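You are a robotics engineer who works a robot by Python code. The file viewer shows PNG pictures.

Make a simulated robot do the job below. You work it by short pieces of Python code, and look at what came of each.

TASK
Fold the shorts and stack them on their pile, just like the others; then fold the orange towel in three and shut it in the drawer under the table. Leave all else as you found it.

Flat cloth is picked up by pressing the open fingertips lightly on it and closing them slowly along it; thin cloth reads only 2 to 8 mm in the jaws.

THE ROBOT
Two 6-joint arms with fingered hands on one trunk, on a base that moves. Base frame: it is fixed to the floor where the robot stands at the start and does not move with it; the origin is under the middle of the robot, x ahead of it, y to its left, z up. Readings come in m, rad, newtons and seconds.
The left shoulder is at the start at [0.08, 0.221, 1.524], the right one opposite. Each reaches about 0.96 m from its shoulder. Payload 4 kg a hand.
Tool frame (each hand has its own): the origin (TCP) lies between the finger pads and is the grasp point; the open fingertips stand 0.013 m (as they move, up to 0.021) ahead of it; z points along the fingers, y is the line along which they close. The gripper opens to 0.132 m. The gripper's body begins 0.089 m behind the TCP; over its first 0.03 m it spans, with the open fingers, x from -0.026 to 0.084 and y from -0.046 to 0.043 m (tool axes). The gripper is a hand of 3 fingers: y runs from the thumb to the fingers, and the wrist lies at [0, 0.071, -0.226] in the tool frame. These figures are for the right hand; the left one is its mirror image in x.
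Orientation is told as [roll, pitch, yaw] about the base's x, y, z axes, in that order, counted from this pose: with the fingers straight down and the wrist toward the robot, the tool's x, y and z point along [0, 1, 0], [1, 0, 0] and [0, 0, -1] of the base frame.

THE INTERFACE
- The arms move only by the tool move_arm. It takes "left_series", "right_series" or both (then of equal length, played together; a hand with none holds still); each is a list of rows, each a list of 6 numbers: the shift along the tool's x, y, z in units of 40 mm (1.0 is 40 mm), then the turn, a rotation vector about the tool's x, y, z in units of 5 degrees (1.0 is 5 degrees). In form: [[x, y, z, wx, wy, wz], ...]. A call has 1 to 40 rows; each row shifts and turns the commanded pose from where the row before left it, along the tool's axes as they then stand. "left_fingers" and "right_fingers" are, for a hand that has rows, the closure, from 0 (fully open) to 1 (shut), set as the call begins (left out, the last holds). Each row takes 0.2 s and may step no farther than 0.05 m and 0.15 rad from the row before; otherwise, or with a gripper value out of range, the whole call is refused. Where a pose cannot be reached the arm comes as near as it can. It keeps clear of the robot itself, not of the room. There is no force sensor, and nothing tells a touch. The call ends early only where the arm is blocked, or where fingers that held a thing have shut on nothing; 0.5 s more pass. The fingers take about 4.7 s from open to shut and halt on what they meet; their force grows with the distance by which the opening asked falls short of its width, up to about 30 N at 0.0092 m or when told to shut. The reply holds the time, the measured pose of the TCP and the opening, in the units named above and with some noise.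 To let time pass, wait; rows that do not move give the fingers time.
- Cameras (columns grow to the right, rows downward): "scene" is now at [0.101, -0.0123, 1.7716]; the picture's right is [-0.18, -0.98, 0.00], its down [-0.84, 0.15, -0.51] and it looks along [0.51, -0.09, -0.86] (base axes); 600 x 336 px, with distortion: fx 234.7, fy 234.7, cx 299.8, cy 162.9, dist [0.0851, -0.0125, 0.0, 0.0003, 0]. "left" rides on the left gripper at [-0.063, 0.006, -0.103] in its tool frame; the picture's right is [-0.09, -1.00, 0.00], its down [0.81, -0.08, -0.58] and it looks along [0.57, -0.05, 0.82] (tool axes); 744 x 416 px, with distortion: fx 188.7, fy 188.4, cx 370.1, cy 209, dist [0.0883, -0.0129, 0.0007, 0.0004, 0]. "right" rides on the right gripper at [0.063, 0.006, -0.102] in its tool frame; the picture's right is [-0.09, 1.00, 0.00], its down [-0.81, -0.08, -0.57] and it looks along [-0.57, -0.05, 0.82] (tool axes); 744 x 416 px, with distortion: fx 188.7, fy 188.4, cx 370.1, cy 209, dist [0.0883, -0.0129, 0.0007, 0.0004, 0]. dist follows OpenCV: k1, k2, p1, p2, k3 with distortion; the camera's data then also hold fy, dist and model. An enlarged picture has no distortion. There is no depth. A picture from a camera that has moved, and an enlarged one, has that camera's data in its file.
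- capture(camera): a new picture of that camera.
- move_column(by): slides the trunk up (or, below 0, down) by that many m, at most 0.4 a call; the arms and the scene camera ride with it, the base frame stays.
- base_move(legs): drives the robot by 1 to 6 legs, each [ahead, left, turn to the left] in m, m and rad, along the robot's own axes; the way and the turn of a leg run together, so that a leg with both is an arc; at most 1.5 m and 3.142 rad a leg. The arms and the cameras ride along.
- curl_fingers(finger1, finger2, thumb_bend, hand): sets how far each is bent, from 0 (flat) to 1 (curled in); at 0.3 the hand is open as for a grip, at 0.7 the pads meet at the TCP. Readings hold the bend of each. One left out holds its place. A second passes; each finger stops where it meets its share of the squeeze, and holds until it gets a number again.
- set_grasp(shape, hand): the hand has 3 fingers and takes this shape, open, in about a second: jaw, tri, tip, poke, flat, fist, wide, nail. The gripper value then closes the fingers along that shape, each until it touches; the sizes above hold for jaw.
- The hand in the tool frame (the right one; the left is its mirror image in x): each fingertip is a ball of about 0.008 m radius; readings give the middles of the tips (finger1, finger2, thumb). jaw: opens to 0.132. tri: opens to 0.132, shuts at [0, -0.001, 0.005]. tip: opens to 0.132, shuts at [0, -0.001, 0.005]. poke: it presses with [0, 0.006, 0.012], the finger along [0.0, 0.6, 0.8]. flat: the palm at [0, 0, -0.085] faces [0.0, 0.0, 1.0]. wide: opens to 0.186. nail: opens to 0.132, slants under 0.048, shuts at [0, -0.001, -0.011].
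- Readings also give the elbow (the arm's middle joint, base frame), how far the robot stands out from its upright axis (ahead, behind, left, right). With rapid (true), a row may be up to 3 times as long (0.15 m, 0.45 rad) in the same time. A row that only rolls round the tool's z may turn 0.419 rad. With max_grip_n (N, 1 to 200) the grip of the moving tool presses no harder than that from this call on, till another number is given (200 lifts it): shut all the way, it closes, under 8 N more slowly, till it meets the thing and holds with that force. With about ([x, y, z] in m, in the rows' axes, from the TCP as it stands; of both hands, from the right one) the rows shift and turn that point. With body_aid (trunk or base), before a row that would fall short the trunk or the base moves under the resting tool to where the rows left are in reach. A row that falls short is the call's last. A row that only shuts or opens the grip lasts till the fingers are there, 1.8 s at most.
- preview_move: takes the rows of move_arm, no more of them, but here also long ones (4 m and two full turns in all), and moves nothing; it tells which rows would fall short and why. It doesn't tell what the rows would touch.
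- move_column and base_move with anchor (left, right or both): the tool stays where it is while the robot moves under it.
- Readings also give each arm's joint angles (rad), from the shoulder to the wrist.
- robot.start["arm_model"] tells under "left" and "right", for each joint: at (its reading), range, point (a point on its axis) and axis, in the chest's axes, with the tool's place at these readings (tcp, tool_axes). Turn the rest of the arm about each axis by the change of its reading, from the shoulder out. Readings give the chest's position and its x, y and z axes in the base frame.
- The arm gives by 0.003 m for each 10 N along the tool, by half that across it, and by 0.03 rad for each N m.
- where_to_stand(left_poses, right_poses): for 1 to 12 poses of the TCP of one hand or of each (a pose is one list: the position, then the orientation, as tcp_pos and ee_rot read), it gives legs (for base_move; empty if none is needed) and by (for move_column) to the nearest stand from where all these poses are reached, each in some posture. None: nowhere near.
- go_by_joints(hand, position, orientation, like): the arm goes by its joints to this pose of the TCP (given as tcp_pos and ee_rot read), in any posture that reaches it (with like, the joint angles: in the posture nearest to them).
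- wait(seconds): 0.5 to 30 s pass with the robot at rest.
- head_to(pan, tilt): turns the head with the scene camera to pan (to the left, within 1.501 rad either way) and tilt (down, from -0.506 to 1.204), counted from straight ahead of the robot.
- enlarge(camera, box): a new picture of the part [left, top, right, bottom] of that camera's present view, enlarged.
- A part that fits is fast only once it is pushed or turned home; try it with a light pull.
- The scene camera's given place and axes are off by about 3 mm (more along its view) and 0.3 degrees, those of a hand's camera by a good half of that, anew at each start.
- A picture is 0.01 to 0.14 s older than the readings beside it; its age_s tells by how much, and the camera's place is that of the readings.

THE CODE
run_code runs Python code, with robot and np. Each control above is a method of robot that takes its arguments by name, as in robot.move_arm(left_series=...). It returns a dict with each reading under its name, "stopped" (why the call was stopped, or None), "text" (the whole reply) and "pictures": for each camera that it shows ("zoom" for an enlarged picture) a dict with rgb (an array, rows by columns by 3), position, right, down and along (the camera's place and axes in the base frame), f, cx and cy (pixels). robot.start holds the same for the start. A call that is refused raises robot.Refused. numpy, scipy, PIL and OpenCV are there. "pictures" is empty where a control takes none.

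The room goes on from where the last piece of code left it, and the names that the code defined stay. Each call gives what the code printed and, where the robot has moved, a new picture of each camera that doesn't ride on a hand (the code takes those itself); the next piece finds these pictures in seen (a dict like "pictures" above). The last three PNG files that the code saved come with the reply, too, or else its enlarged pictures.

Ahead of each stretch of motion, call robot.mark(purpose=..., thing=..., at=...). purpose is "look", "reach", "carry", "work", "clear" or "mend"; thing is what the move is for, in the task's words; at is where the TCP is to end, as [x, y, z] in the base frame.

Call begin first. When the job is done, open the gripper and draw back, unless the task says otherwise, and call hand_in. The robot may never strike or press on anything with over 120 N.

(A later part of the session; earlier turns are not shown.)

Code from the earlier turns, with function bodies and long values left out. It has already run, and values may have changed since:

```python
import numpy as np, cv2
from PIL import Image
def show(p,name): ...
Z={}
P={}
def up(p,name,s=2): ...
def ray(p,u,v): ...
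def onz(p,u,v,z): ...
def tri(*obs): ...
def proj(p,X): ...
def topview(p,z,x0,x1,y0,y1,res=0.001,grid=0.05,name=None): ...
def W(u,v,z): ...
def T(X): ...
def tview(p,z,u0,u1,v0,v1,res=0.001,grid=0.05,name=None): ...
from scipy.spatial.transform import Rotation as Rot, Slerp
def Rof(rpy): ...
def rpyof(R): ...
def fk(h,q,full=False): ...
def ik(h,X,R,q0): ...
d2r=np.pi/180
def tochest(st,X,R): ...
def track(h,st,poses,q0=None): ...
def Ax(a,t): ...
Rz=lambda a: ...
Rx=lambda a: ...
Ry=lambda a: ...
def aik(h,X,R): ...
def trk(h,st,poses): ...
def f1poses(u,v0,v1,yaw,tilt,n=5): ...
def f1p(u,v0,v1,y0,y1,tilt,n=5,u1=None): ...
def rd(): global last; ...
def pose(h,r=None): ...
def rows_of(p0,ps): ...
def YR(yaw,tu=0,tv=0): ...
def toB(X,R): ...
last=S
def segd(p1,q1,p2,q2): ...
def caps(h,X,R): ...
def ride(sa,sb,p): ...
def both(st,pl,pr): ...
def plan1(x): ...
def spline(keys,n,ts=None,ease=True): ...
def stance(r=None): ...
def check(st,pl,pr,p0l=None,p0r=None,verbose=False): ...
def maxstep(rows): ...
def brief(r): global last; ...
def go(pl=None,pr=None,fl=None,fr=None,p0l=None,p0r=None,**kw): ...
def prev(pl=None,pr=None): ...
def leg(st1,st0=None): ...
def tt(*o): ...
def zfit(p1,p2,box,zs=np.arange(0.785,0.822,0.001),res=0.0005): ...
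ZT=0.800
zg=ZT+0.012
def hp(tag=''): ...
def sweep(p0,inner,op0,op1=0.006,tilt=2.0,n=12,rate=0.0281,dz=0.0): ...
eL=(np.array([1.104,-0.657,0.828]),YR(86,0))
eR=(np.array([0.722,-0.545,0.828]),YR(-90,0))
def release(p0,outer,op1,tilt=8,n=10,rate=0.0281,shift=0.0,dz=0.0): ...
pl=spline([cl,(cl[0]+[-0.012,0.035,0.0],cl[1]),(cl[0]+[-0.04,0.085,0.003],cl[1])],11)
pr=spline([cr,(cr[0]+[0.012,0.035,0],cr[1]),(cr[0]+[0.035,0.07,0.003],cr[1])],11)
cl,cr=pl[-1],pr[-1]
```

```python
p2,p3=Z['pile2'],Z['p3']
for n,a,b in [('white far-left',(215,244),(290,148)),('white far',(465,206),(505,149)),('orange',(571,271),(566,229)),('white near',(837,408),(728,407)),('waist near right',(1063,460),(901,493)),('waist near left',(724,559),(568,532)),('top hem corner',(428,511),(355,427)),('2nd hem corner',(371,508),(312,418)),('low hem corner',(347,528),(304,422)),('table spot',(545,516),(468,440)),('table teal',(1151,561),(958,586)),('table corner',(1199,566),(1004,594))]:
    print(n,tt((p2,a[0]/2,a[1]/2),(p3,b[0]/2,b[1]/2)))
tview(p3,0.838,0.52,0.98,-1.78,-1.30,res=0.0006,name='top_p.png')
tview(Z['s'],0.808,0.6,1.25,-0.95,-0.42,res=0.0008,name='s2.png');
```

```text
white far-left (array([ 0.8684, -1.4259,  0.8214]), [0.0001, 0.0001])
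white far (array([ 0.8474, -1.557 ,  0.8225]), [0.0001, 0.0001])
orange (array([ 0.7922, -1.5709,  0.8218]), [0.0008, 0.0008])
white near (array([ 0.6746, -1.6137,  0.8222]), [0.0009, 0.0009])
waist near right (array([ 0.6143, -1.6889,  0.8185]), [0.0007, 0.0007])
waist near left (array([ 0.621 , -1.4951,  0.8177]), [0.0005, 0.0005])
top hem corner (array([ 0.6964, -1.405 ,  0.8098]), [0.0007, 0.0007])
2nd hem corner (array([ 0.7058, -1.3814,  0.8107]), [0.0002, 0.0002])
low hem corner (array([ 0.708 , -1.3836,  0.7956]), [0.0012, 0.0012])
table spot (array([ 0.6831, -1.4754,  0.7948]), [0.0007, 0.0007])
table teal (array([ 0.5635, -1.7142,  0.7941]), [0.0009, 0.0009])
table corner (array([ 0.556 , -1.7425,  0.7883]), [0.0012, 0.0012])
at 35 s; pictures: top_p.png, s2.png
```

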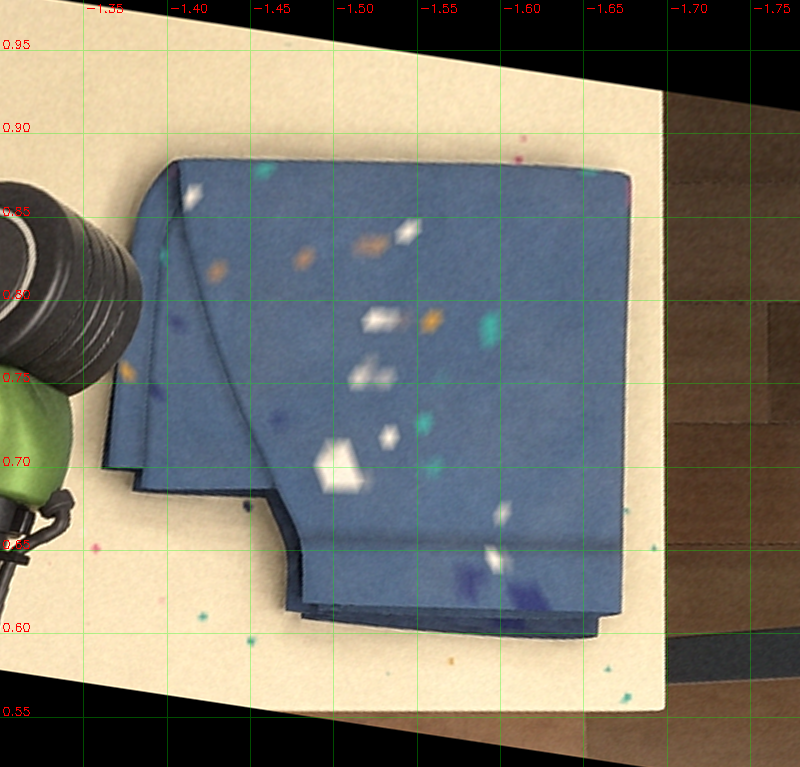

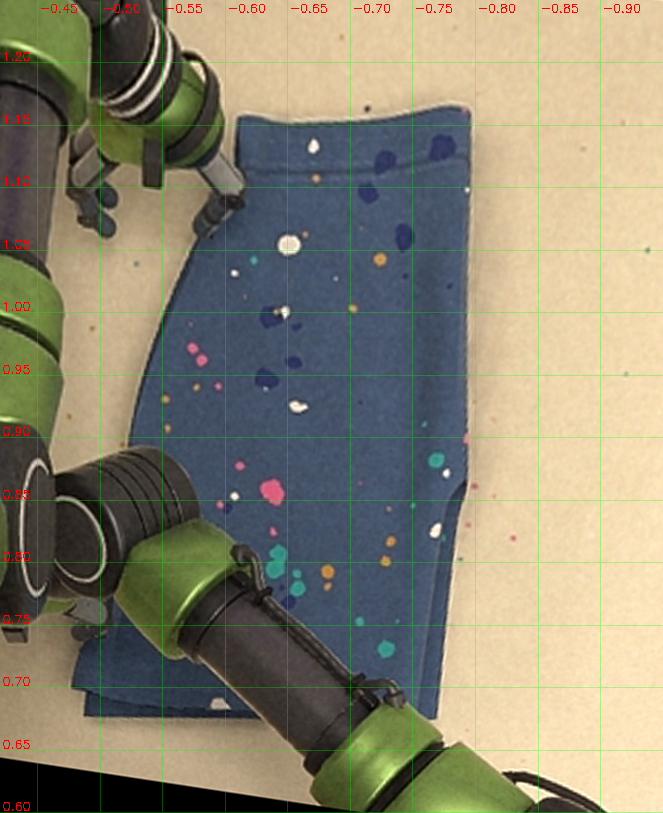

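```python
def qsolve(h,st,p):
    X,R=tochest(st,*p);mg,q,el,w=aik(h,X,R);best=None
    for s1 in (1,-1):
        q0=[s1*q[0],q[1],0,q[2],q[3],q[4],q[5]];qq,e,m=ik(h,X,R,q0)
        if best is None or e<best[1]:best=(qq,e,m)
    return best[0]
def fromchest(st,X,R): return Rz(st[2])@X+[st[0],st[1],st[3]],Rz(st[2])@R
SC=(0.47,-0.70,0,1.48)
WL,WRr=-0.632,-0.772
gl=((1.136,WL,zg+0.004),YR(180));gr=((1.136,WRr,zg+0.004),YR(180))
hl=((1.125,WL+0.005,0.90),YR(180));hr=((1.125,WRr-0.005,0.90),YR(180))
print(both(SC,gl,gr));print(both(SC,hl,hr))
SD=(0.20,-0.70,0,1.48)
for st,u,z,t in ((SC,1.01,0.965,10),(SD,0.74,0.965,10),(SD,0.645,0.84,0),(SD,0.56,0.84,-8),(SD,0.85,0.815,0),(SD,0.62,1.12,0),(SD,0.87,0.85,0)):
    print(u,z,np.round(both(st,((u,WL,z),YR(180,0,-t)),((u,WRr,z),YR(180,0,-t)))[:4],3),both(st,((u,WL,z),YR(180,0,-t)),((u,WRr,z),YR(180,0,-t)))[4])
st=stance()
qL1=qsolve('left',SC,hl);qR1=qsolve('right',SC,hr)
print(last['left_joint angles'],qL1);print(last['right_joint angles'],qR1)
```

```text
(np.float64(0.34257675957794254), np.float64(0.3294562142534261), np.float64(0.03000000000000002), np.float64(0.17930063200490698), array([-0.2861,  0.5377,  0.7351,  0.3169, -0.6214,  2.6594]), array([ 0.279 ,  0.5323,  0.7443, -0.3083, -0.6229, -2.6725]))
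(np.float64(0.21356639283962053), np.float64(0.20426154739913738), np.float64(0.04000000000000003), np.float64(0.15290818431032055), array([-0.2829,  0.4143,  1.1876,  0.2243, -0.9383,  2.7884]), array([ 0.2756,  0.4108,  1.1931, -0.2186, -0.9385, -2.7977]))
1.01 0.965 [0.301 0.291 0.03  0.071] [-0.4061  0.0291  1.8517  0.3504 -1.0791  2.701 ]
0.74 0.965 [0.301 0.291 0.03  0.071] [-0.4061  0.0291  1.8517  0.3504 -1.0791  2.701 ]
0.645 0.84 [0.448 0.436 0.03  0.06 ] [-0.4731 -0.121   1.6918  0.3646 -0.9639  2.5536]
0.56 0.84 [0.488 0.476 0.03  0.06 ] [-0.5565 -0.2447  1.827   0.3167 -1.1172  2.5136]
0.85 0.815 [0.334 0.322 0.03  0.164] [-0.2946  0.4706  0.8444  0.3077 -0.664   2.6679]
0.62 1.12 [0.188 0.181 0.03  0.069] [-0.5095  0.0683  2.3724  0.3277 -1.7985  2.8138]
0.87 0.85 [0.28  0.269 0.03  0.172] [-0.284   0.5016  0.9007  0.269  -0.7448  2.7217]
[0.26, 0.278, 0.0, 1.225, 0.562, -1.494, 1.553] [-0.1678  0.3938  0.      1.1886  0.1958 -0.8653  3.002 ]
[-1.148, 0.22, 0.0, 1.243, 0.709, -0.927, 2.086] [-0.2758  0.409   0.      1.1936 -0.218  -0.9372 -2.7972]
at 35 s; pictures: none, as the robot has not moved
```

```python
def qsolve(h,st,p):
    X,R=tochest(st,*p);mg,q,el,w=aik(h,X,R)
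    q0=[q[0],q[1],0,q[2],-q[3],q[4],-q[5]] if h=='left' else [-q[0],q[1],0,q[2],q[3],q[4],q[5]]
    return ik(h,X,R,q0)[0]
qL1=qsolve('left',SC,hl);qR1=qsolve('right',SC,hr);print(qL1,qR1)
def ramp(n,k=3):
    v=np.minimum(1,np.minimum(np.arange(1,n+1),np.arange(n,0,-1))/k);return np.cumsum(v)/v.sum()
def sm(x): x=np.clip(x,0,1);return x*x*(3-2*x)
def turnpath(h,st,p0,p1,q0,q1,n,mid,lift):
    s=ramp(n);out=[]
    f=lambda q:fromchest(st,*fk(h,q))
    e0=Rot.from_matrix(p0[1]@f(q0)[1].T).as_rotvec();e1=Rot.from_matrix(p1[1]@f(q1)[1].T).as_rotvec()
    for t in s:
        X,R=f(q0+(q1-q0)*t)
        R=Rot.from_rotvec(e0*(1-t)+e1*t).as_matrix()@R
        X=X+(p0[0]-f(q0)[0])*(1-t)+(p1[0]-f(q1)[0])*t
        X=X+np.array(mid)*np.sin(np.pi*t)+[0,0,lift*(1-np.exp(-t/0.05))*(1-t)]
        out.append((X,R))
    return out
def lowest(ps,op=0.057):
    h=op/2+0.008
    return np.array([min((X+R@p)[2] for p in ([0.012,h,0.005],[-0.012,h,0.005],[0,-h,0.005]))-0.008 for X,R in ps])
st=stance()
tl=ride(SC,st,hl);tr=ride(SC,st,hr)
pl=turnpath('left',st,cl,tl,np.array(last['left_joint angles']),qL1,40,[0,0.03,0],0.04)
pr=turnpath('right',st,cr,tr,np.array(last['right_joint angles']),qR1,40,[0,-0.05,0],0.04)
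check(st,pl,pr,verbose=True)
print(lowest(pl).round(3));print(lowest(pr).round(3))
print(np.array([p[0] for p in pl])[::4].round(3));print(np.array([p[0] for p in pr])[::4].round(3))
prev(pl,pr)
```

```text
[-0.2838  0.413   0.      1.1878 -0.2248 -0.9373 -2.787 ] [-0.2758  0.409   0.      1.1936 -0.218  -0.9372 -2.7972]
margins L,R,gap,torso [ 0.214  0.204 -0.046  0.015] at [39 39 25  0] min elbow [1.19 1.19] max dq [0.12 0.14]
[[ 0.5   0.49  0.47  0.47  0.48  0.49  0.5   0.51  0.52  0.54  0.55  0.57
   0.59  0.6   0.62  0.64  0.65  0.67  0.69  0.71  0.73  0.74  0.76  0.78
   0.8   0.82  0.84  0.86  0.88  0.9   0.91  0.93  0.87  0.76  0.65  0.54
   0.43  0.32  0.25  0.21]
 [ 0.73  0.75  0.78  0.81  0.84  0.87  0.9   0.93  0.95  0.95  0.95  0.95
   0.95  0.95  0.95  0.95  0.96  0.96  0.97  0.97  0.98  0.98  0.99  1.
   1.    1.01  1.02  1.02  1.03  1.04  1.04  1.04  0.92  0.8   0.68  0.56
   0.44  0.32  0.24  0.2 ]
 [-0.01 -0.01 -0.01 -0.01 -0.    0.    0.    0.01  0.01  0.01  0.01  0.01
   0.01  0.01  0.   -0.01 -0.01 -0.02 -0.02 -0.03 -0.03 -0.03 -0.03 -0.03
  -0.04 -0.05 -0.04 -0.03 -0.02 -0.02 -0.02 -0.03 -0.03 -0.03 -0.02  0.01
   0.03  0.03  0.04  0.04]
 [ 0.02  0.02  0.02  0.03  0.03  0.03  0.04  0.04  0.04  0.05  0.05  0.05
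   0.06  0.06  0.06  0.07  0.07  0.07  0.08  0.08  0.09  0.09  0.09  0.1
   0.1   0.11  0.11  0.11  0.12  0.12  0.13  0.13  0.13  0.14  0.14  0.14
   0.15  0.15  0.15  0.15]]
[0.822 0.832 0.842 0.849 0.854 0.858 0.862 0.866 0.87  0.874 0.878 0.882
 0.886 0.89  0.893 0.896 0.899 0.901 0.903 0.904 0.904 0.904 0.904 0.903
 0.901 0.9   0.897 0.895 0.893 0.89  0.888 0.886 0.885 0.883 0.883 0.883
 0.883 0.885 0.887 0.887]
[0.822 0.833 0.844 0.854 0.863 0.873 0.878 0.884 0.891 0.897 0.903 0.91
 0.916 0.921 0.926 0.931 0.935 0.937 0.939 0.94  0.94  0.939 0.937 0.935
 0.931 0.927 0.923 0.918 0.913 0.908 0.903 0.898 0.894 0.891 0.888 0.886
 0.885 0.886 0.887 0.887]
[[ 1.071 -0.545  0.841]
 [ 1.122 -0.558  0.877]
 [ 1.165 -0.591  0.9  ]
 [ 1.186 -0.641  0.923]
 [ 1.182 -0.698  0.94 ]
 [ 1.157 -0.75   0.946]
 [ 1.122 -0.787  0.939]
 [ 1.089 -0.805  0.924]
 [ 1.07  -0.807  0.907]
 [ 1.072 -0.801  0.899]]
[[ 0.766 -0.452  0.841]
 [ 0.86  -0.499  0.88 ]
 [ 0.947 -0.544  0.914]
 [ 1.009 -0.579  0.95 ]
 [ 1.046 -0.607  0.977]
 [ 1.062 -0.633  0.985]
 [ 1.064 -0.667  0.972]
 [ 1.058 -0.72   0.944]
 [ 1.049 -0.794  0.916]
 [ 1.036 -0.888  0.9  ]]
L step (np.float64(0.018), np.float64(0.139))
R step (np.float64(0.031), np.float64(0.133))
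['left hand would fall short: row 2 (row 2: the arm would meet the other arm; short by 0.008 m and 0.052 rad; another posture of the arm reaches the last pose; with body_aid the robot looks for a place from which the rows are in reach)', 'right hand would fall short: row 2 (row 2: the arm would meet the other arm; short by 0.013 m and 0.052 rad; another posture of the arm reaches the last pose; with body_aid the robot looks for a place from which the rows are in reach)']
at 35 s; pictures: scene
```

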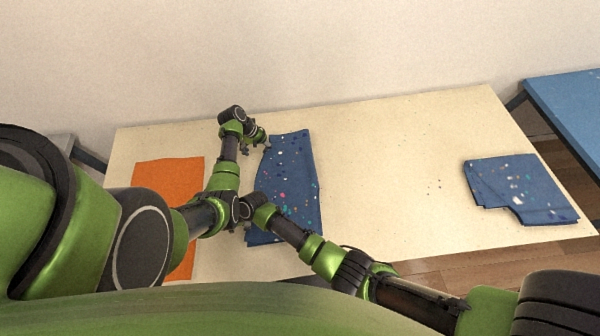

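```python
def turnpath(h,st,p0,p1,q0,q1,n,mid,lift,pw=1.0,mp=1.0):
    s=ramp(n);out=[]
    f=lambda q:fromchest(st,*fk(h,q))
    e0=Rot.from_matrix(p0[1]@f(q0)[1].T).as_rotvec();e1=Rot.from_matrix(p1[1]@f(q1)[1].T).as_rotvec()
    for t in s:
        tt_=np.full(7,t);tt_[0]=1-(1-t)**pw
        X,R=f(q0+(q1-q0)*tt_)
        R=Rot.from_rotvec(e0*(1-t)+e1*t).as_matrix()@R
        X=X+(p0[0]-f(q0)[0])*(1-t)+(p1[0]-f(q1)[0])*t
        X=X+np.array(mid)*np.sin(np.pi*t**mp)+[0,0,lift*(1-np.exp(-t/0.05))*(1-t)]
        out.append((X,R))
    return out
pl=turnpath('left',st,cl,tl,np.array(last['left_joint angles']),qL1,40,[-0.04,0.05,0],0.04)
pr=turnpath('right',st,cr,tr,np.array(last['right_joint angles']),qR1,40,[-0.06,-0.03,-0.02],0.04,pw=3.0)
check(st,pl,pr,verbose=True)
print(lowest(pl).round(3));print(lowest(pr).round(3))
print(np.array([p[0] for p in pr])[::3].round(3))
prev(pl,pr)
```

```text
margins L,R,gap,torso [ 0.214  0.204 -0.006  0.017] at [39 39 28  0] min elbow [1.19 1.19] max dq [0.12 0.14]
[[ 0.5   0.48  0.46  0.46  0.46  0.46  0.47  0.48  0.49  0.5   0.51  0.53
   0.54  0.56  0.57  0.59  0.6   0.62  0.64  0.66  0.68  0.69  0.71  0.73
   0.75  0.77  0.79  0.81  0.83  0.86  0.88  0.9   0.87  0.76  0.65  0.54
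   0.43  0.32  0.25  0.21]
 [ 0.74  0.79  0.85  0.91  0.96  0.99  0.99  0.99  0.99  0.99  0.99  0.99
   0.99  0.99  0.99  0.99  0.99  0.99  0.99  1.    1.    1.    1.01  1.01
   1.01  1.02  1.02  1.02  1.03  1.03  1.04  1.04  0.93  0.81  0.69  0.57
   0.45  0.32  0.24  0.2 ]
 [-0.   -0.    0.01  0.02  0.04  0.05  0.06  0.06  0.06  0.06  0.07  0.08
   0.08  0.07  0.07  0.07  0.07  0.07  0.07  0.06  0.05  0.04  0.03  0.02
   0.01  0.   -0.   -0.01 -0.01 -0.   -0.    0.    0.01  0.02  0.03  0.05
   0.05  0.05  0.04  0.04]
 [ 0.02  0.02  0.03  0.04  0.04  0.05  0.05  0.06  0.06  0.06  0.07  0.07
   0.07  0.08  0.08  0.08  0.08  0.09  0.09  0.09  0.1   0.1   0.1   0.1
   0.11  0.11  0.11  0.12  0.12  0.12  0.13  0.13  0.13  0.14  0.14  0.14
   0.15  0.15  0.15  0.15]]
[0.822 0.832 0.842 0.849 0.854 0.858 0.862 0.866 0.87  0.874 0.878 0.882
 0.886 0.89  0.893 0.896 0.899 0.901 0.903 0.904 0.904 0.904 0.904 0.903
 0.901 0.9   0.897 0.895 0.893 0.89  0.888 0.886 0.885 0.883 0.883 0.883
 0.883 0.885 0.887 0.887]
[0.822 0.831 0.841 0.849 0.857 0.865 0.869 0.874 0.879 0.884 0.889 0.894
 0.899 0.904 0.908 0.912 0.916 0.918 0.92  0.921 0.921 0.92  0.918 0.916
 0.913 0.91  0.906 0.902 0.898 0.894 0.891 0.887 0.885 0.883 0.881 0.881
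 0.882 0.884 0.886 0.887]
[[ 0.771 -0.457  0.84 ]
 [ 0.866 -0.533  0.867]
 [ 0.947 -0.621  0.887]
 [ 1.001 -0.698  0.91 ]
 [ 1.035 -0.758  0.934]
 [ 1.054 -0.797  0.953]
 [ 1.062 -0.818  0.964]
 [ 1.061 -0.826  0.964]
 [ 1.054 -0.831  0.954]
 [ 1.044 -0.837  0.936]
 [ 1.034 -0.852  0.917]
 [ 1.027 -0.877  0.902]
 [ 1.025 -0.912  0.897]
 [ 1.029 -0.939  0.9  ]]
L step (np.float64(0.016), np.float64(0.139))
R step (np.float64(0.047), np.float64(0.144))
['every row is in reach', 'left fingertips at the last pose, as now bent (base frame): [[1.174, -0.572, 0.894], [1.169, -0.595, 0.894], [1.245, -0.596, 0.895]]']
at 35 s; pictures: scene
```

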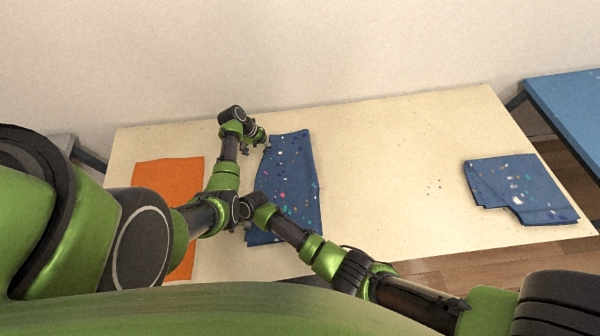

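```python
s=ramp(40)
pl2=[(X+[0,0.015*np.sin(np.pi*t**2),0.012*np.exp(-t/0.1)*(1-np.exp(-t/0.006))],R) for (X,R),t in zip(pl,s)]
pr2=[(X+[-0.015*np.exp(-t/0.05)*(1-np.exp(-t/0.006)),-0.04*np.sin(np.pi*t**2)+0.012*np.exp(-t/0.05)*(1-np.exp(-t/0.006)),0.012*np.exp(-t/0.1)*(1-np.exp(-t/0.006))],R) for (X,R),t in zip(pr,s)]
check(st,pl2,pr2);print(np.array([p[0] for p in pr2])[:4]-cr[0])
a=dict(left_series=rows_of(cl,pl2),right_series=rows_of(cr,pr2));print(maxstep(a['left_series']),maxstep(a['right_series']))
pv=robot.preview_move(**a)['text'];print(pv[:300])
if pv.startswith('every'):
    robot.mark(purpose='reach',thing='shorts',at=[float(x) for x in W(*gl[0])])
    r=go(pl2,pr2,p0l=cl,p0r=cr)
    if r['stopped'] is None:
        brief(robot.base_move(legs=[leg(SC)]))
        brief(robot.head_to(pan=0.0,tilt=1.1))
    hp();Z['s']=robot.enlarge(camera='scene',box=[180,100,420,270])['pictures']['zoom'];up(Z['s'],'s.png')
```

```text
margins L,R,gap,torso [ 0.214  0.204 -0.013  0.013] at [39 39  0  0] min elbow [1.19 1.19] max dq [0.12 0.14]
[[ 0.004  -0.0011  0.0145]
 [ 0.031  -0.0201  0.0248]
 [ 0.071  -0.0517  0.0328]
 [ 0.1063 -0.0833  0.0387]]
(np.float64(0.016), np.float64(0.139)) (np.float64(0.052), np.float64(0.144))
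right hand would fall short: row 1, 2 (row 1: the arm would meet the other arm; short by 0.012 m and 0.035 rad; another posture of the arm reaches the last pose; with body_aid the robot looks for a place from which the rows are in reach)
left fingertips at the last pose, as now bent (base frame): [[
at 35 s; pictures: scene
```

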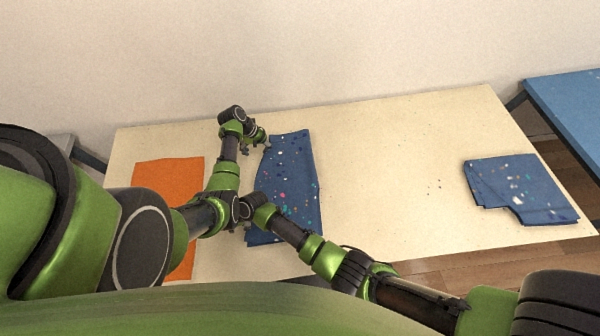

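```python
pr2=[(X+[0,-0.04*np.sin(np.pi*t**2),0],R) for (X,R),t in zip(pr,s)]
pl2=[(X+[0,0.015*np.sin(np.pi*t**2)+0.012*np.exp(-t/0.1)*(1-np.exp(-t/0.006)),0.012*np.exp(-t/0.1)*(1-np.exp(-t/0.006))],R) for (X,R),t in zip(pl,s)]
check(st,pl2,pr2);print(np.array([p[0] for p in pr2])[:4]-cr[0])
a=dict(left_series=rows_of(cl,pl2),right_series=rows_of(cr,pr2));print(maxstep(a['left_series']),maxstep(a['right_series']))
pv=robot.preview_move(**a)['text'];print(pv[:300])
if pv.startswith('every'):
    robot.mark(purpose='reach',thing='shorts',at=[float(x) for x in W(*gl[0])])
    r=go(pl2,pr2,p0l=cl,p0r=cr)
    if r['stopped'] is None:
        brief(robot.base_move(legs=[leg(SC)]))
        brief(robot.head_to(pan=0.0,tilt=1.1))
    hp();Z['s']=robot.enlarge(camera='scene',box=[180,100,420,270])['pictures']['zoom'];up(Z['s'],'s.png')
```

```text
margins L,R,gap,torso [ 0.214  0.204 -0.002  0.017] at [39 39  0  0] min elbow [1.19 1.19] max dq [0.12 0.14]
[[ 0.0136 -0.0088  0.0061]
 [ 0.0398 -0.0271  0.0156]
 [ 0.0762 -0.0559  0.0257]
 [ 0.1094 -0.0858  0.0332]]
(np.float64(0.018), np.float64(0.139)) (np.float64(0.048), np.float64(0.144))
every row is in reach
left fingertips at the last pose, as now bent (base frame): [[1.174, -0.572, 0.895], [1.169, -0.595, 0.895], [1.245, -0.596, 0.896]]
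right fingertips at the last pose, as now bent (base frame): [[1.145, -0.743, 0.896], [1.148, -0.719, 0.895], [1.22, -0.744, 0.897]]
t 43.9 stopped None stance [  0.442  -0.643 -20.231   1.48 ]
  left [ 1.0807 -0.7993  0.9   ] [  0.    0.  159.9] open 0.0573 bend [0.53, 0.53, 0.53] tips [[-0.0113, 0.036, 0.0049], [0.012, 0.0367, 0.0047], [-0.0002, -0.0375, 0.004]]
  right [ 1.0289 -0.9408  0.9003] [ -0.1  -0.  159.8] open 0.0571 bend [0.53, 0.52, 0.53] tips [[0.0121, 0.0364, 0.0048], [-0.0118, 0.0365, 0.0064], [-0.0002, -0.0379, 0.0036]]
t 45.5 stopped None stance [ 0.469 -0.698  0.235  1.48 ]
  left [ 1.1223 -0.621   0.9004] [   0.     0.  -179.5] open 0.0573 bend [0.53, 0.53, 0.53] tips [[-0.0113, 0.036, 0.0049], [0.012, 0.0367, 0.0047], [-0.0002, -0.0375, 0.004]]
  right [ 1.1232 -0.7709  0.9008] [   0.     0.  -179.6] open 0.0571 bend [0.53, 0.52, 0.53] tips [[0.0121, 0.0364, 0.0048], [-0.0118, 0.0365, 0.0064], [-0.0002, -0.0379, 0.0036]]
t 46.6 stopped None stance [ 0.47  -0.698  0.2    1.48 ]
  left [ 1.1231 -0.6216  0.9   ] [   0.     0.  -179.6] open 0.0573 bend [0.53, 0.53, 0.53] tips [[-0.0113, 0.036, 0.0049], [0.012, 0.0367, 0.0047], [-0.0002, -0.0375, 0.004]]
  right [ 1.124  -0.7715  0.9004] [  -0.1    0.  -179.8] open 0.0571 bend [0.53, 0.52, 0.53] tips [[0.0121, 0.0364, 0.0048], [-0.0118, 0.0365, 0.0064], [-0.0002, -0.0379, 0.0036]]
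at 47 s; pictures: scene, l.png, r.png, s.png
```

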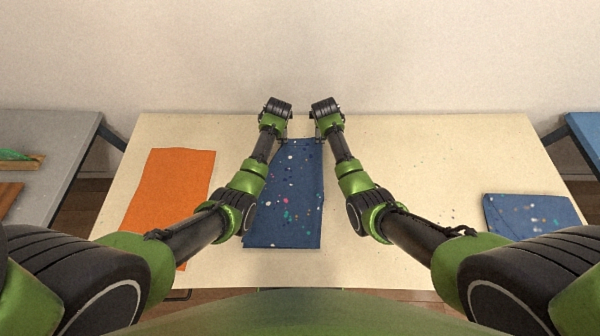

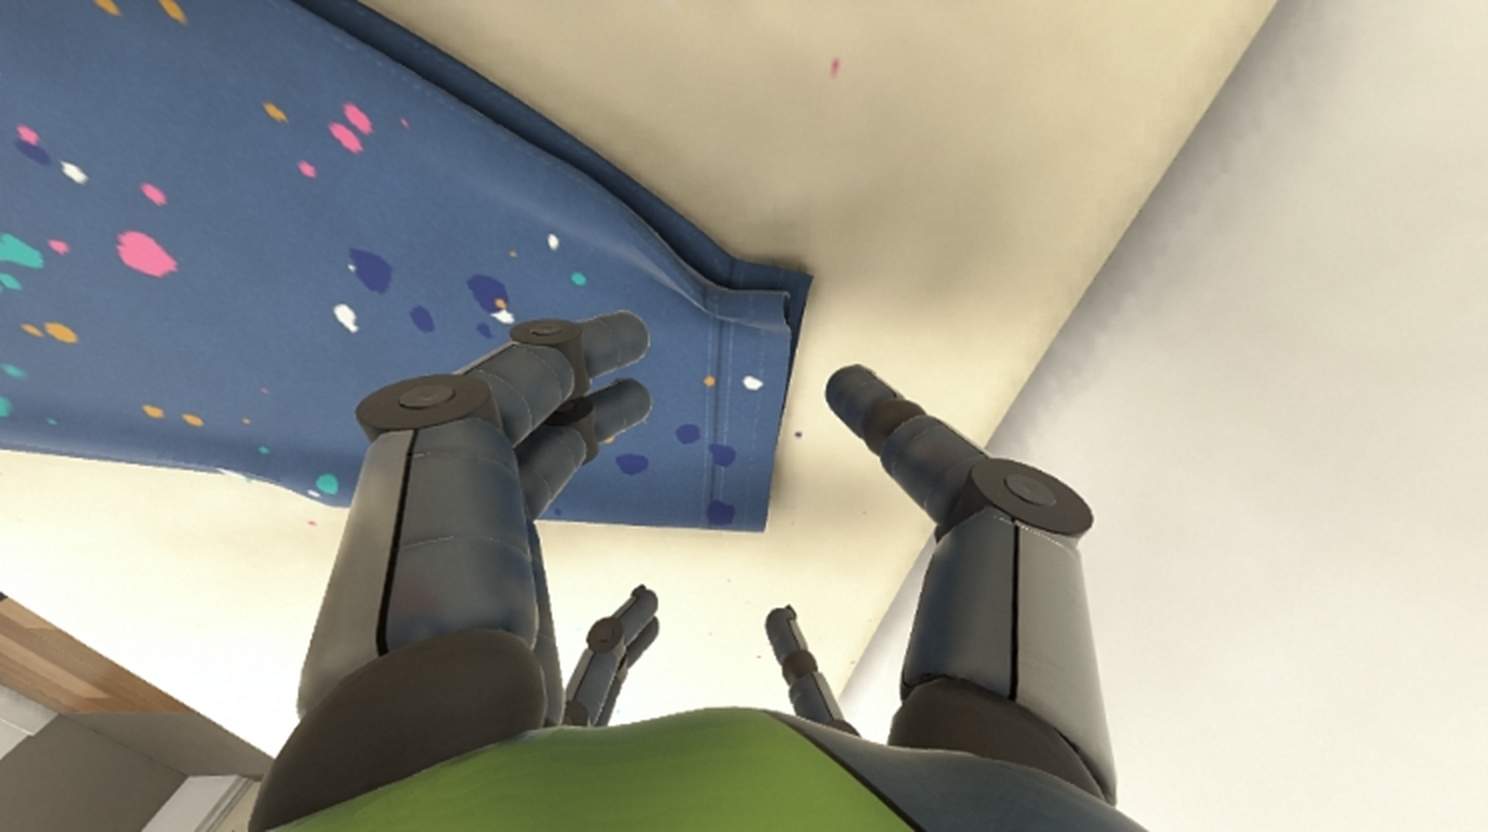

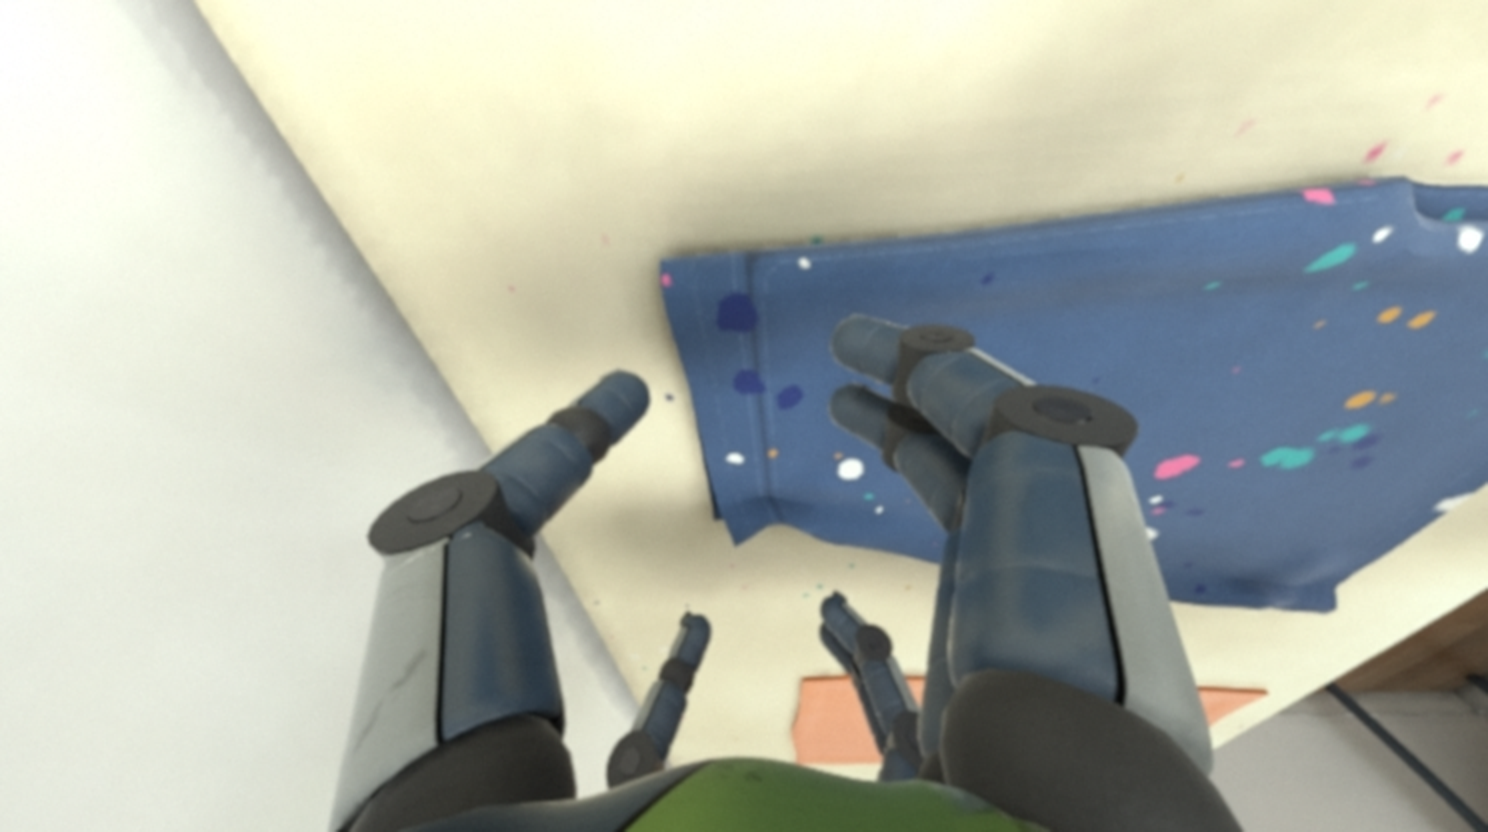

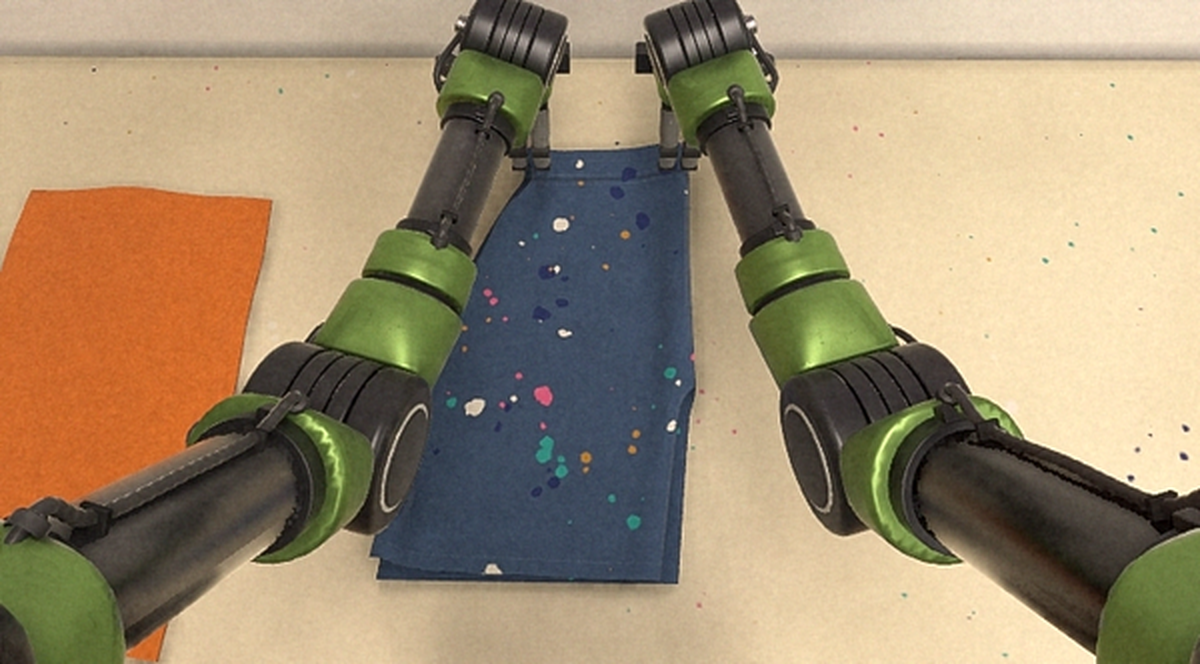

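```python
a=tview(P['left'],ZT+0.008,1.0,1.22,-0.85,-0.55,res=0.0005,grid=0.025)
b=tview(P['right'],ZT+0.008,1.0,1.22,-0.85,-0.55,res=0.0005,grid=0.025)
Image.fromarray(np.hstack([a,b])).save('hands.png')
for n,p,q in [('white',(752,382),(735,458)),('orange',(709,381),(773,453)),('purple',(688,434),(790,397)),('purple2',(721,513),(737,313)),('table dark',(798,434),(669,397)),('top corner',(787,293),(737,545)),('low corner',(812,275),(714,519))]:
    print(n,tt((P['left'],p[0]/2,p[1]/2),(P['right'],q[0]/2,q[1]/2)))
tview(Z['s'],0.808,0.6,1.25,-0.95,-0.42,res=0.0008,name='s2.png');
```

```text
white (array([ 1.1358, -0.667 ,  0.8118]), [0.0004, 0.0004])
orange (array([ 1.1107, -0.669 ,  0.8116]), [0.0001, 0.0001])
purple (array([ 1.099 , -0.7105,  0.8096]), [0.0002, 0.0002])
purple2 (array([ 1.1253, -0.7689,  0.8219]), [0.0001, 0.0001])
table dark (array([ 1.1731, -0.711 ,  0.7996]), [0.0009, 0.0009])
top corner (array([ 1.1416, -0.6081,  0.8362]), [0.0014, 0.0014])
low corner (array([ 1.1578, -0.6061,  0.8103]), [0.0004, 0.0004])
at 47 s; pictures: hands.png, s2.png
```

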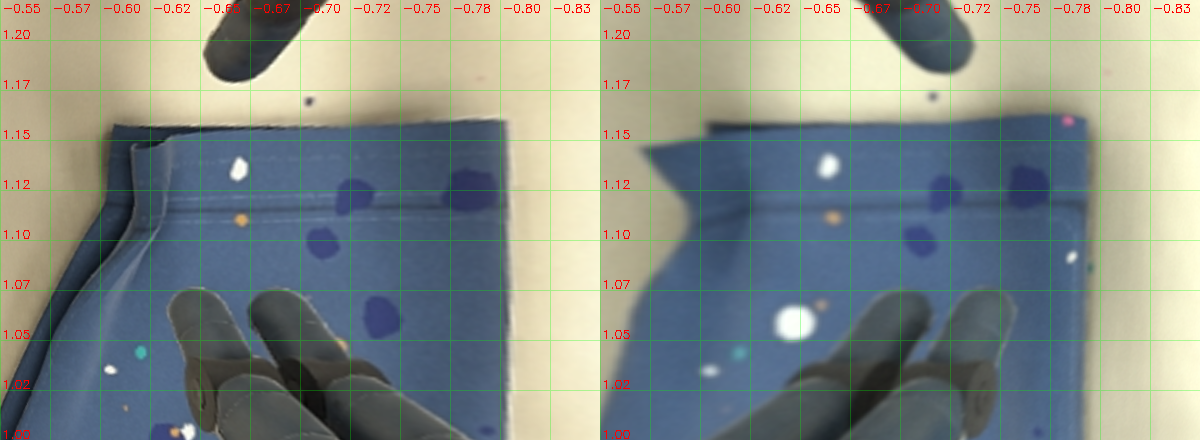

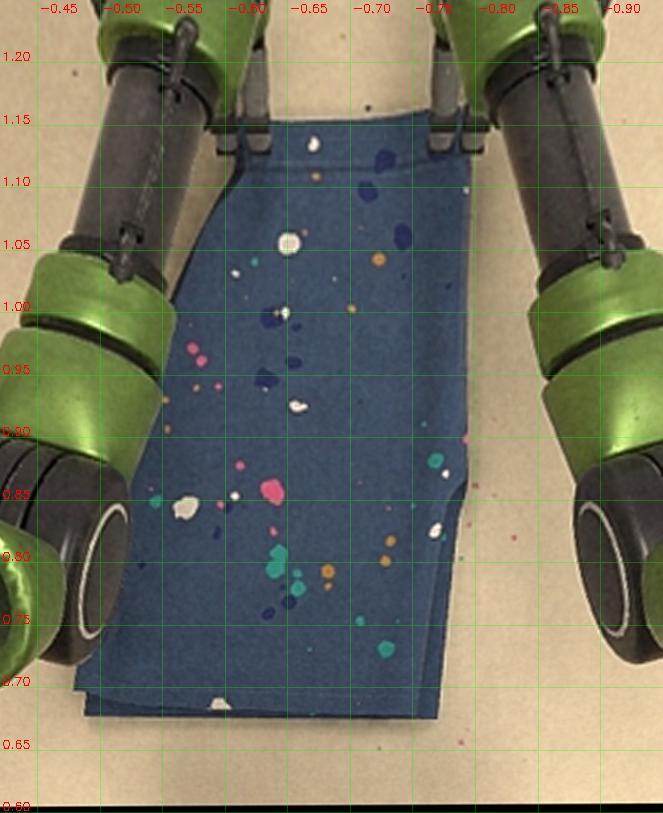

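```python
def sweep2(p0,inner,op0,t0,t1,op1=0.008,n=12,rate=0.0281,dz=0.0):
    X,R=p0;h0=op0/2+0.008;Pin=X+R@[0,inner*h0,0.005];out=[];N=(op0-op1)/(rate*0.2)
    for i in range(1,n+1):
        h=max(op0-rate*0.2*i,op1)/2+0.008
        Ri=R@Rx(-inner*(t1-t0)*d2r*min(1,i/N)**1.5)
        out.append((Pin-Ri@[0,inner*h,0.005]+[0,0,dz*i/n],Ri))
    return out
Rg=YR(180)@Rx(-3.5*d2r)
gl=(np.array([1.135,-0.635,0.8135]),Rg);gr=(np.array([1.136,-0.767,0.8135]),Rg)
pl=spline([pose('left'),((1.133,-0.636,0.845),Rg),gl],9,ts=[0,0.6,1]);pr=spline([pose('right'),((1.134,-0.770,0.845),Rg),gr],9,ts=[0,0.6,1])
check(stance(),pl,pr);prev(pl,pr)
r=go(pl,pr);cl,cr=pl[-1],pr[-1]
hp()
```

```text
margins L,R,gap,torso [0.221 0.208 0.022 0.153] at [0 0 8 0] min elbow [0.6  0.63] max dq [0.09 0.08]
L step (np.float64(0.014), np.float64(0.017))
R step (np.float64(0.014), np.float64(0.017))
['every row is in reach', 'left fingertips at the last pose, as now bent (base frame): [[1.193, -0.413, 0.811], [1.197, -0.437, 0.811], [1.268, -0.411, 0.807]]']
t 49.0 stopped None stance [ 0.468 -0.698  0.206  1.481]
  left [ 1.1354 -0.6354  0.8162] [ -0.1  -3.5 180. ] open 0.0571 bend [0.53, 0.53, 0.53] tips [[-0.0113, 0.036, 0.0049], [0.012, 0.0367, 0.0047], [-0.0006, -0.0367, 0.0038]]
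  right [ 1.1364 -0.7664  0.8168] [   0.    -3.5 -179.8] open 0.0573 bend [0.53, 0.53, 0.53] tips [[0.0119, 0.0362, 0.0048], [-0.0126, 0.0369, 0.0047], [0.0003, -0.0374, 0.0042]]
at 49 s; pictures: scene, l.png, r.png
```

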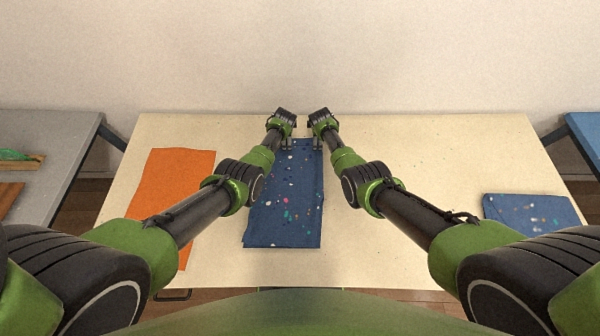

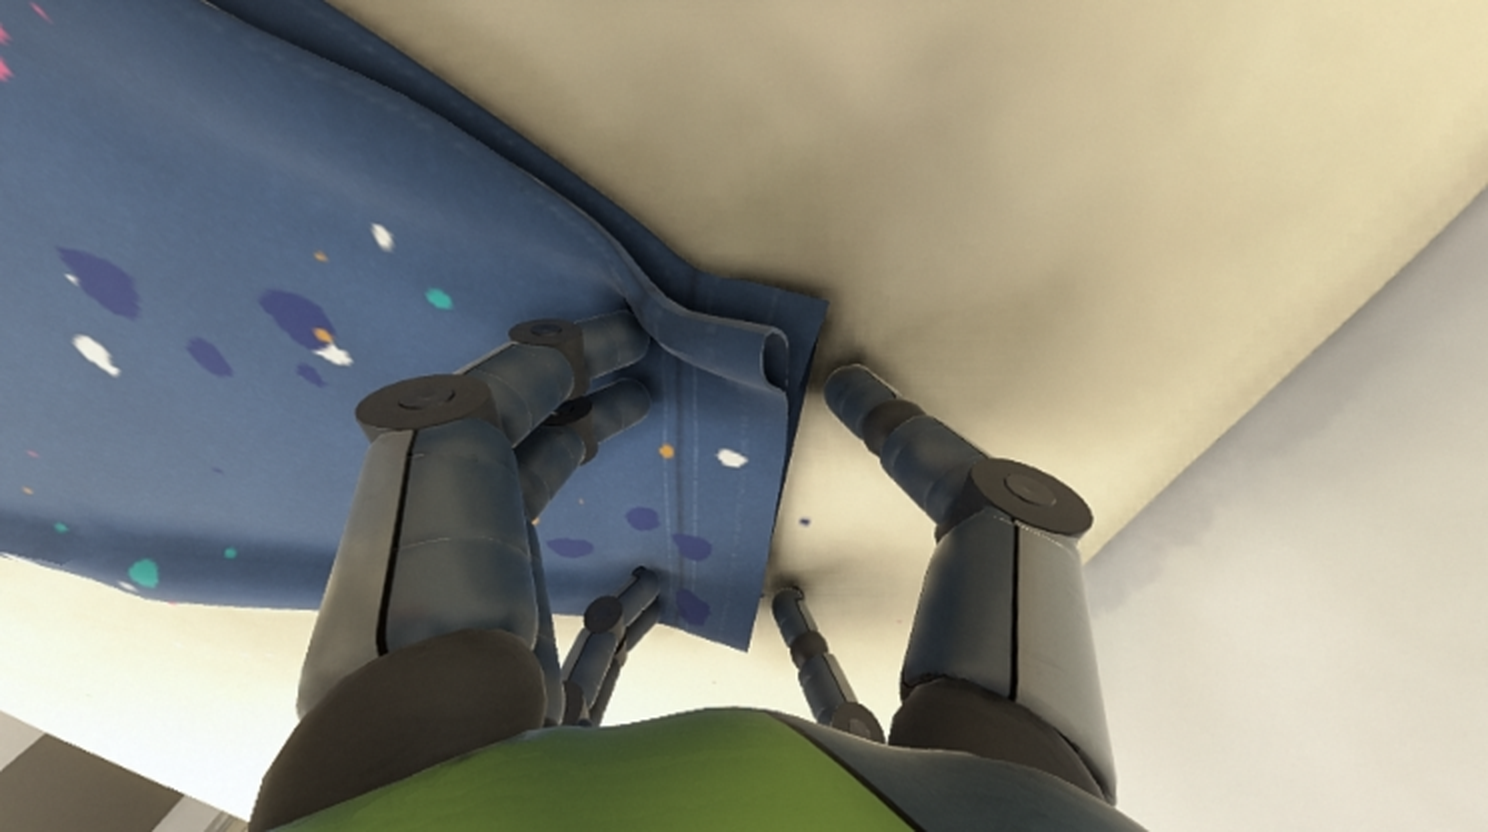

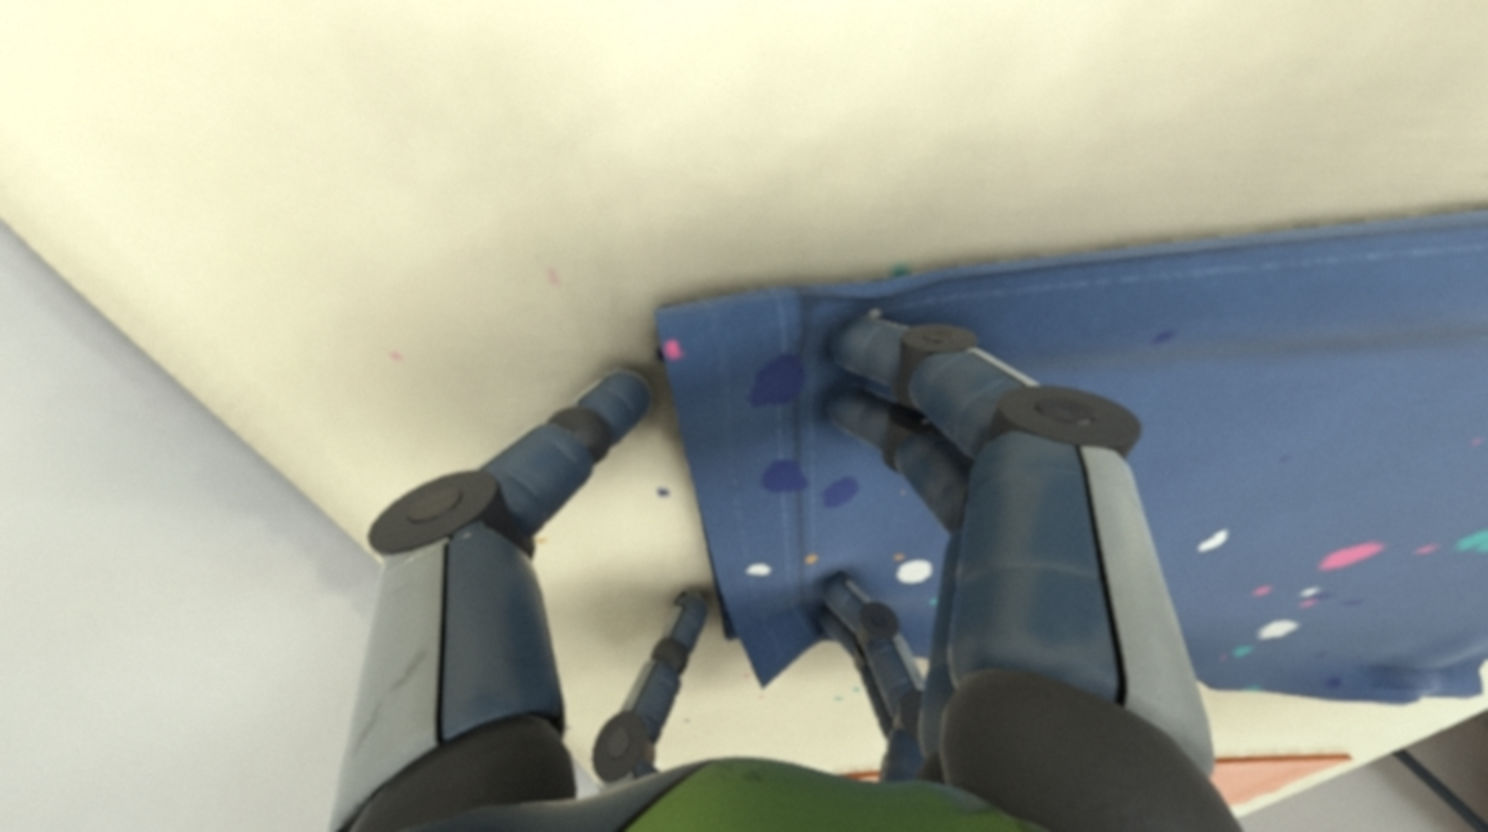

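```python
pl=sweep2(cl,+1,0.057,3.5,8);pr=sweep2(cr,+1,0.057,3.5,8)
check(stance(),pl,pr)
robot.mark(purpose='work',thing='shorts',at=[float(a) for a in W(*pl[-1][0])])
go(pl,pr,1,1,p0l=cl,p0r=cr);cl,cr=pl[-1],pr[-1]
hp()
```

```text
margins L,R,gap,torso [0.28  0.261 0.022 0.187] at [8 8 0 7] min elbow [0.61 0.63] max dq [0.02 0.02]
t 52.0 stopped None stance [ 0.467 -0.698  0.206  1.481]
  left [ 1.1105 -0.6358  0.8174] [  0.3  -7.9 180. ] open 0.0022 bend [0.7, 0.7, 0.68] tips [[-0.0117, 0.007, 0.0066], [0.0121, 0.0077, 0.0056], [-0.0003, -0.0112, 0.0041]]
  right [ 1.1117 -0.7659  0.8176] [  -0.2   -8.  -179.9] open 0.0105 bend [0.69, 0.69, 0.67] tips [[0.0116, 0.0108, 0.0039], [-0.0111, 0.0098, 0.0038], [0.0005, -0.0109, 0.0018]]
at 52 s; pictures: scene, l.png, r.png
```

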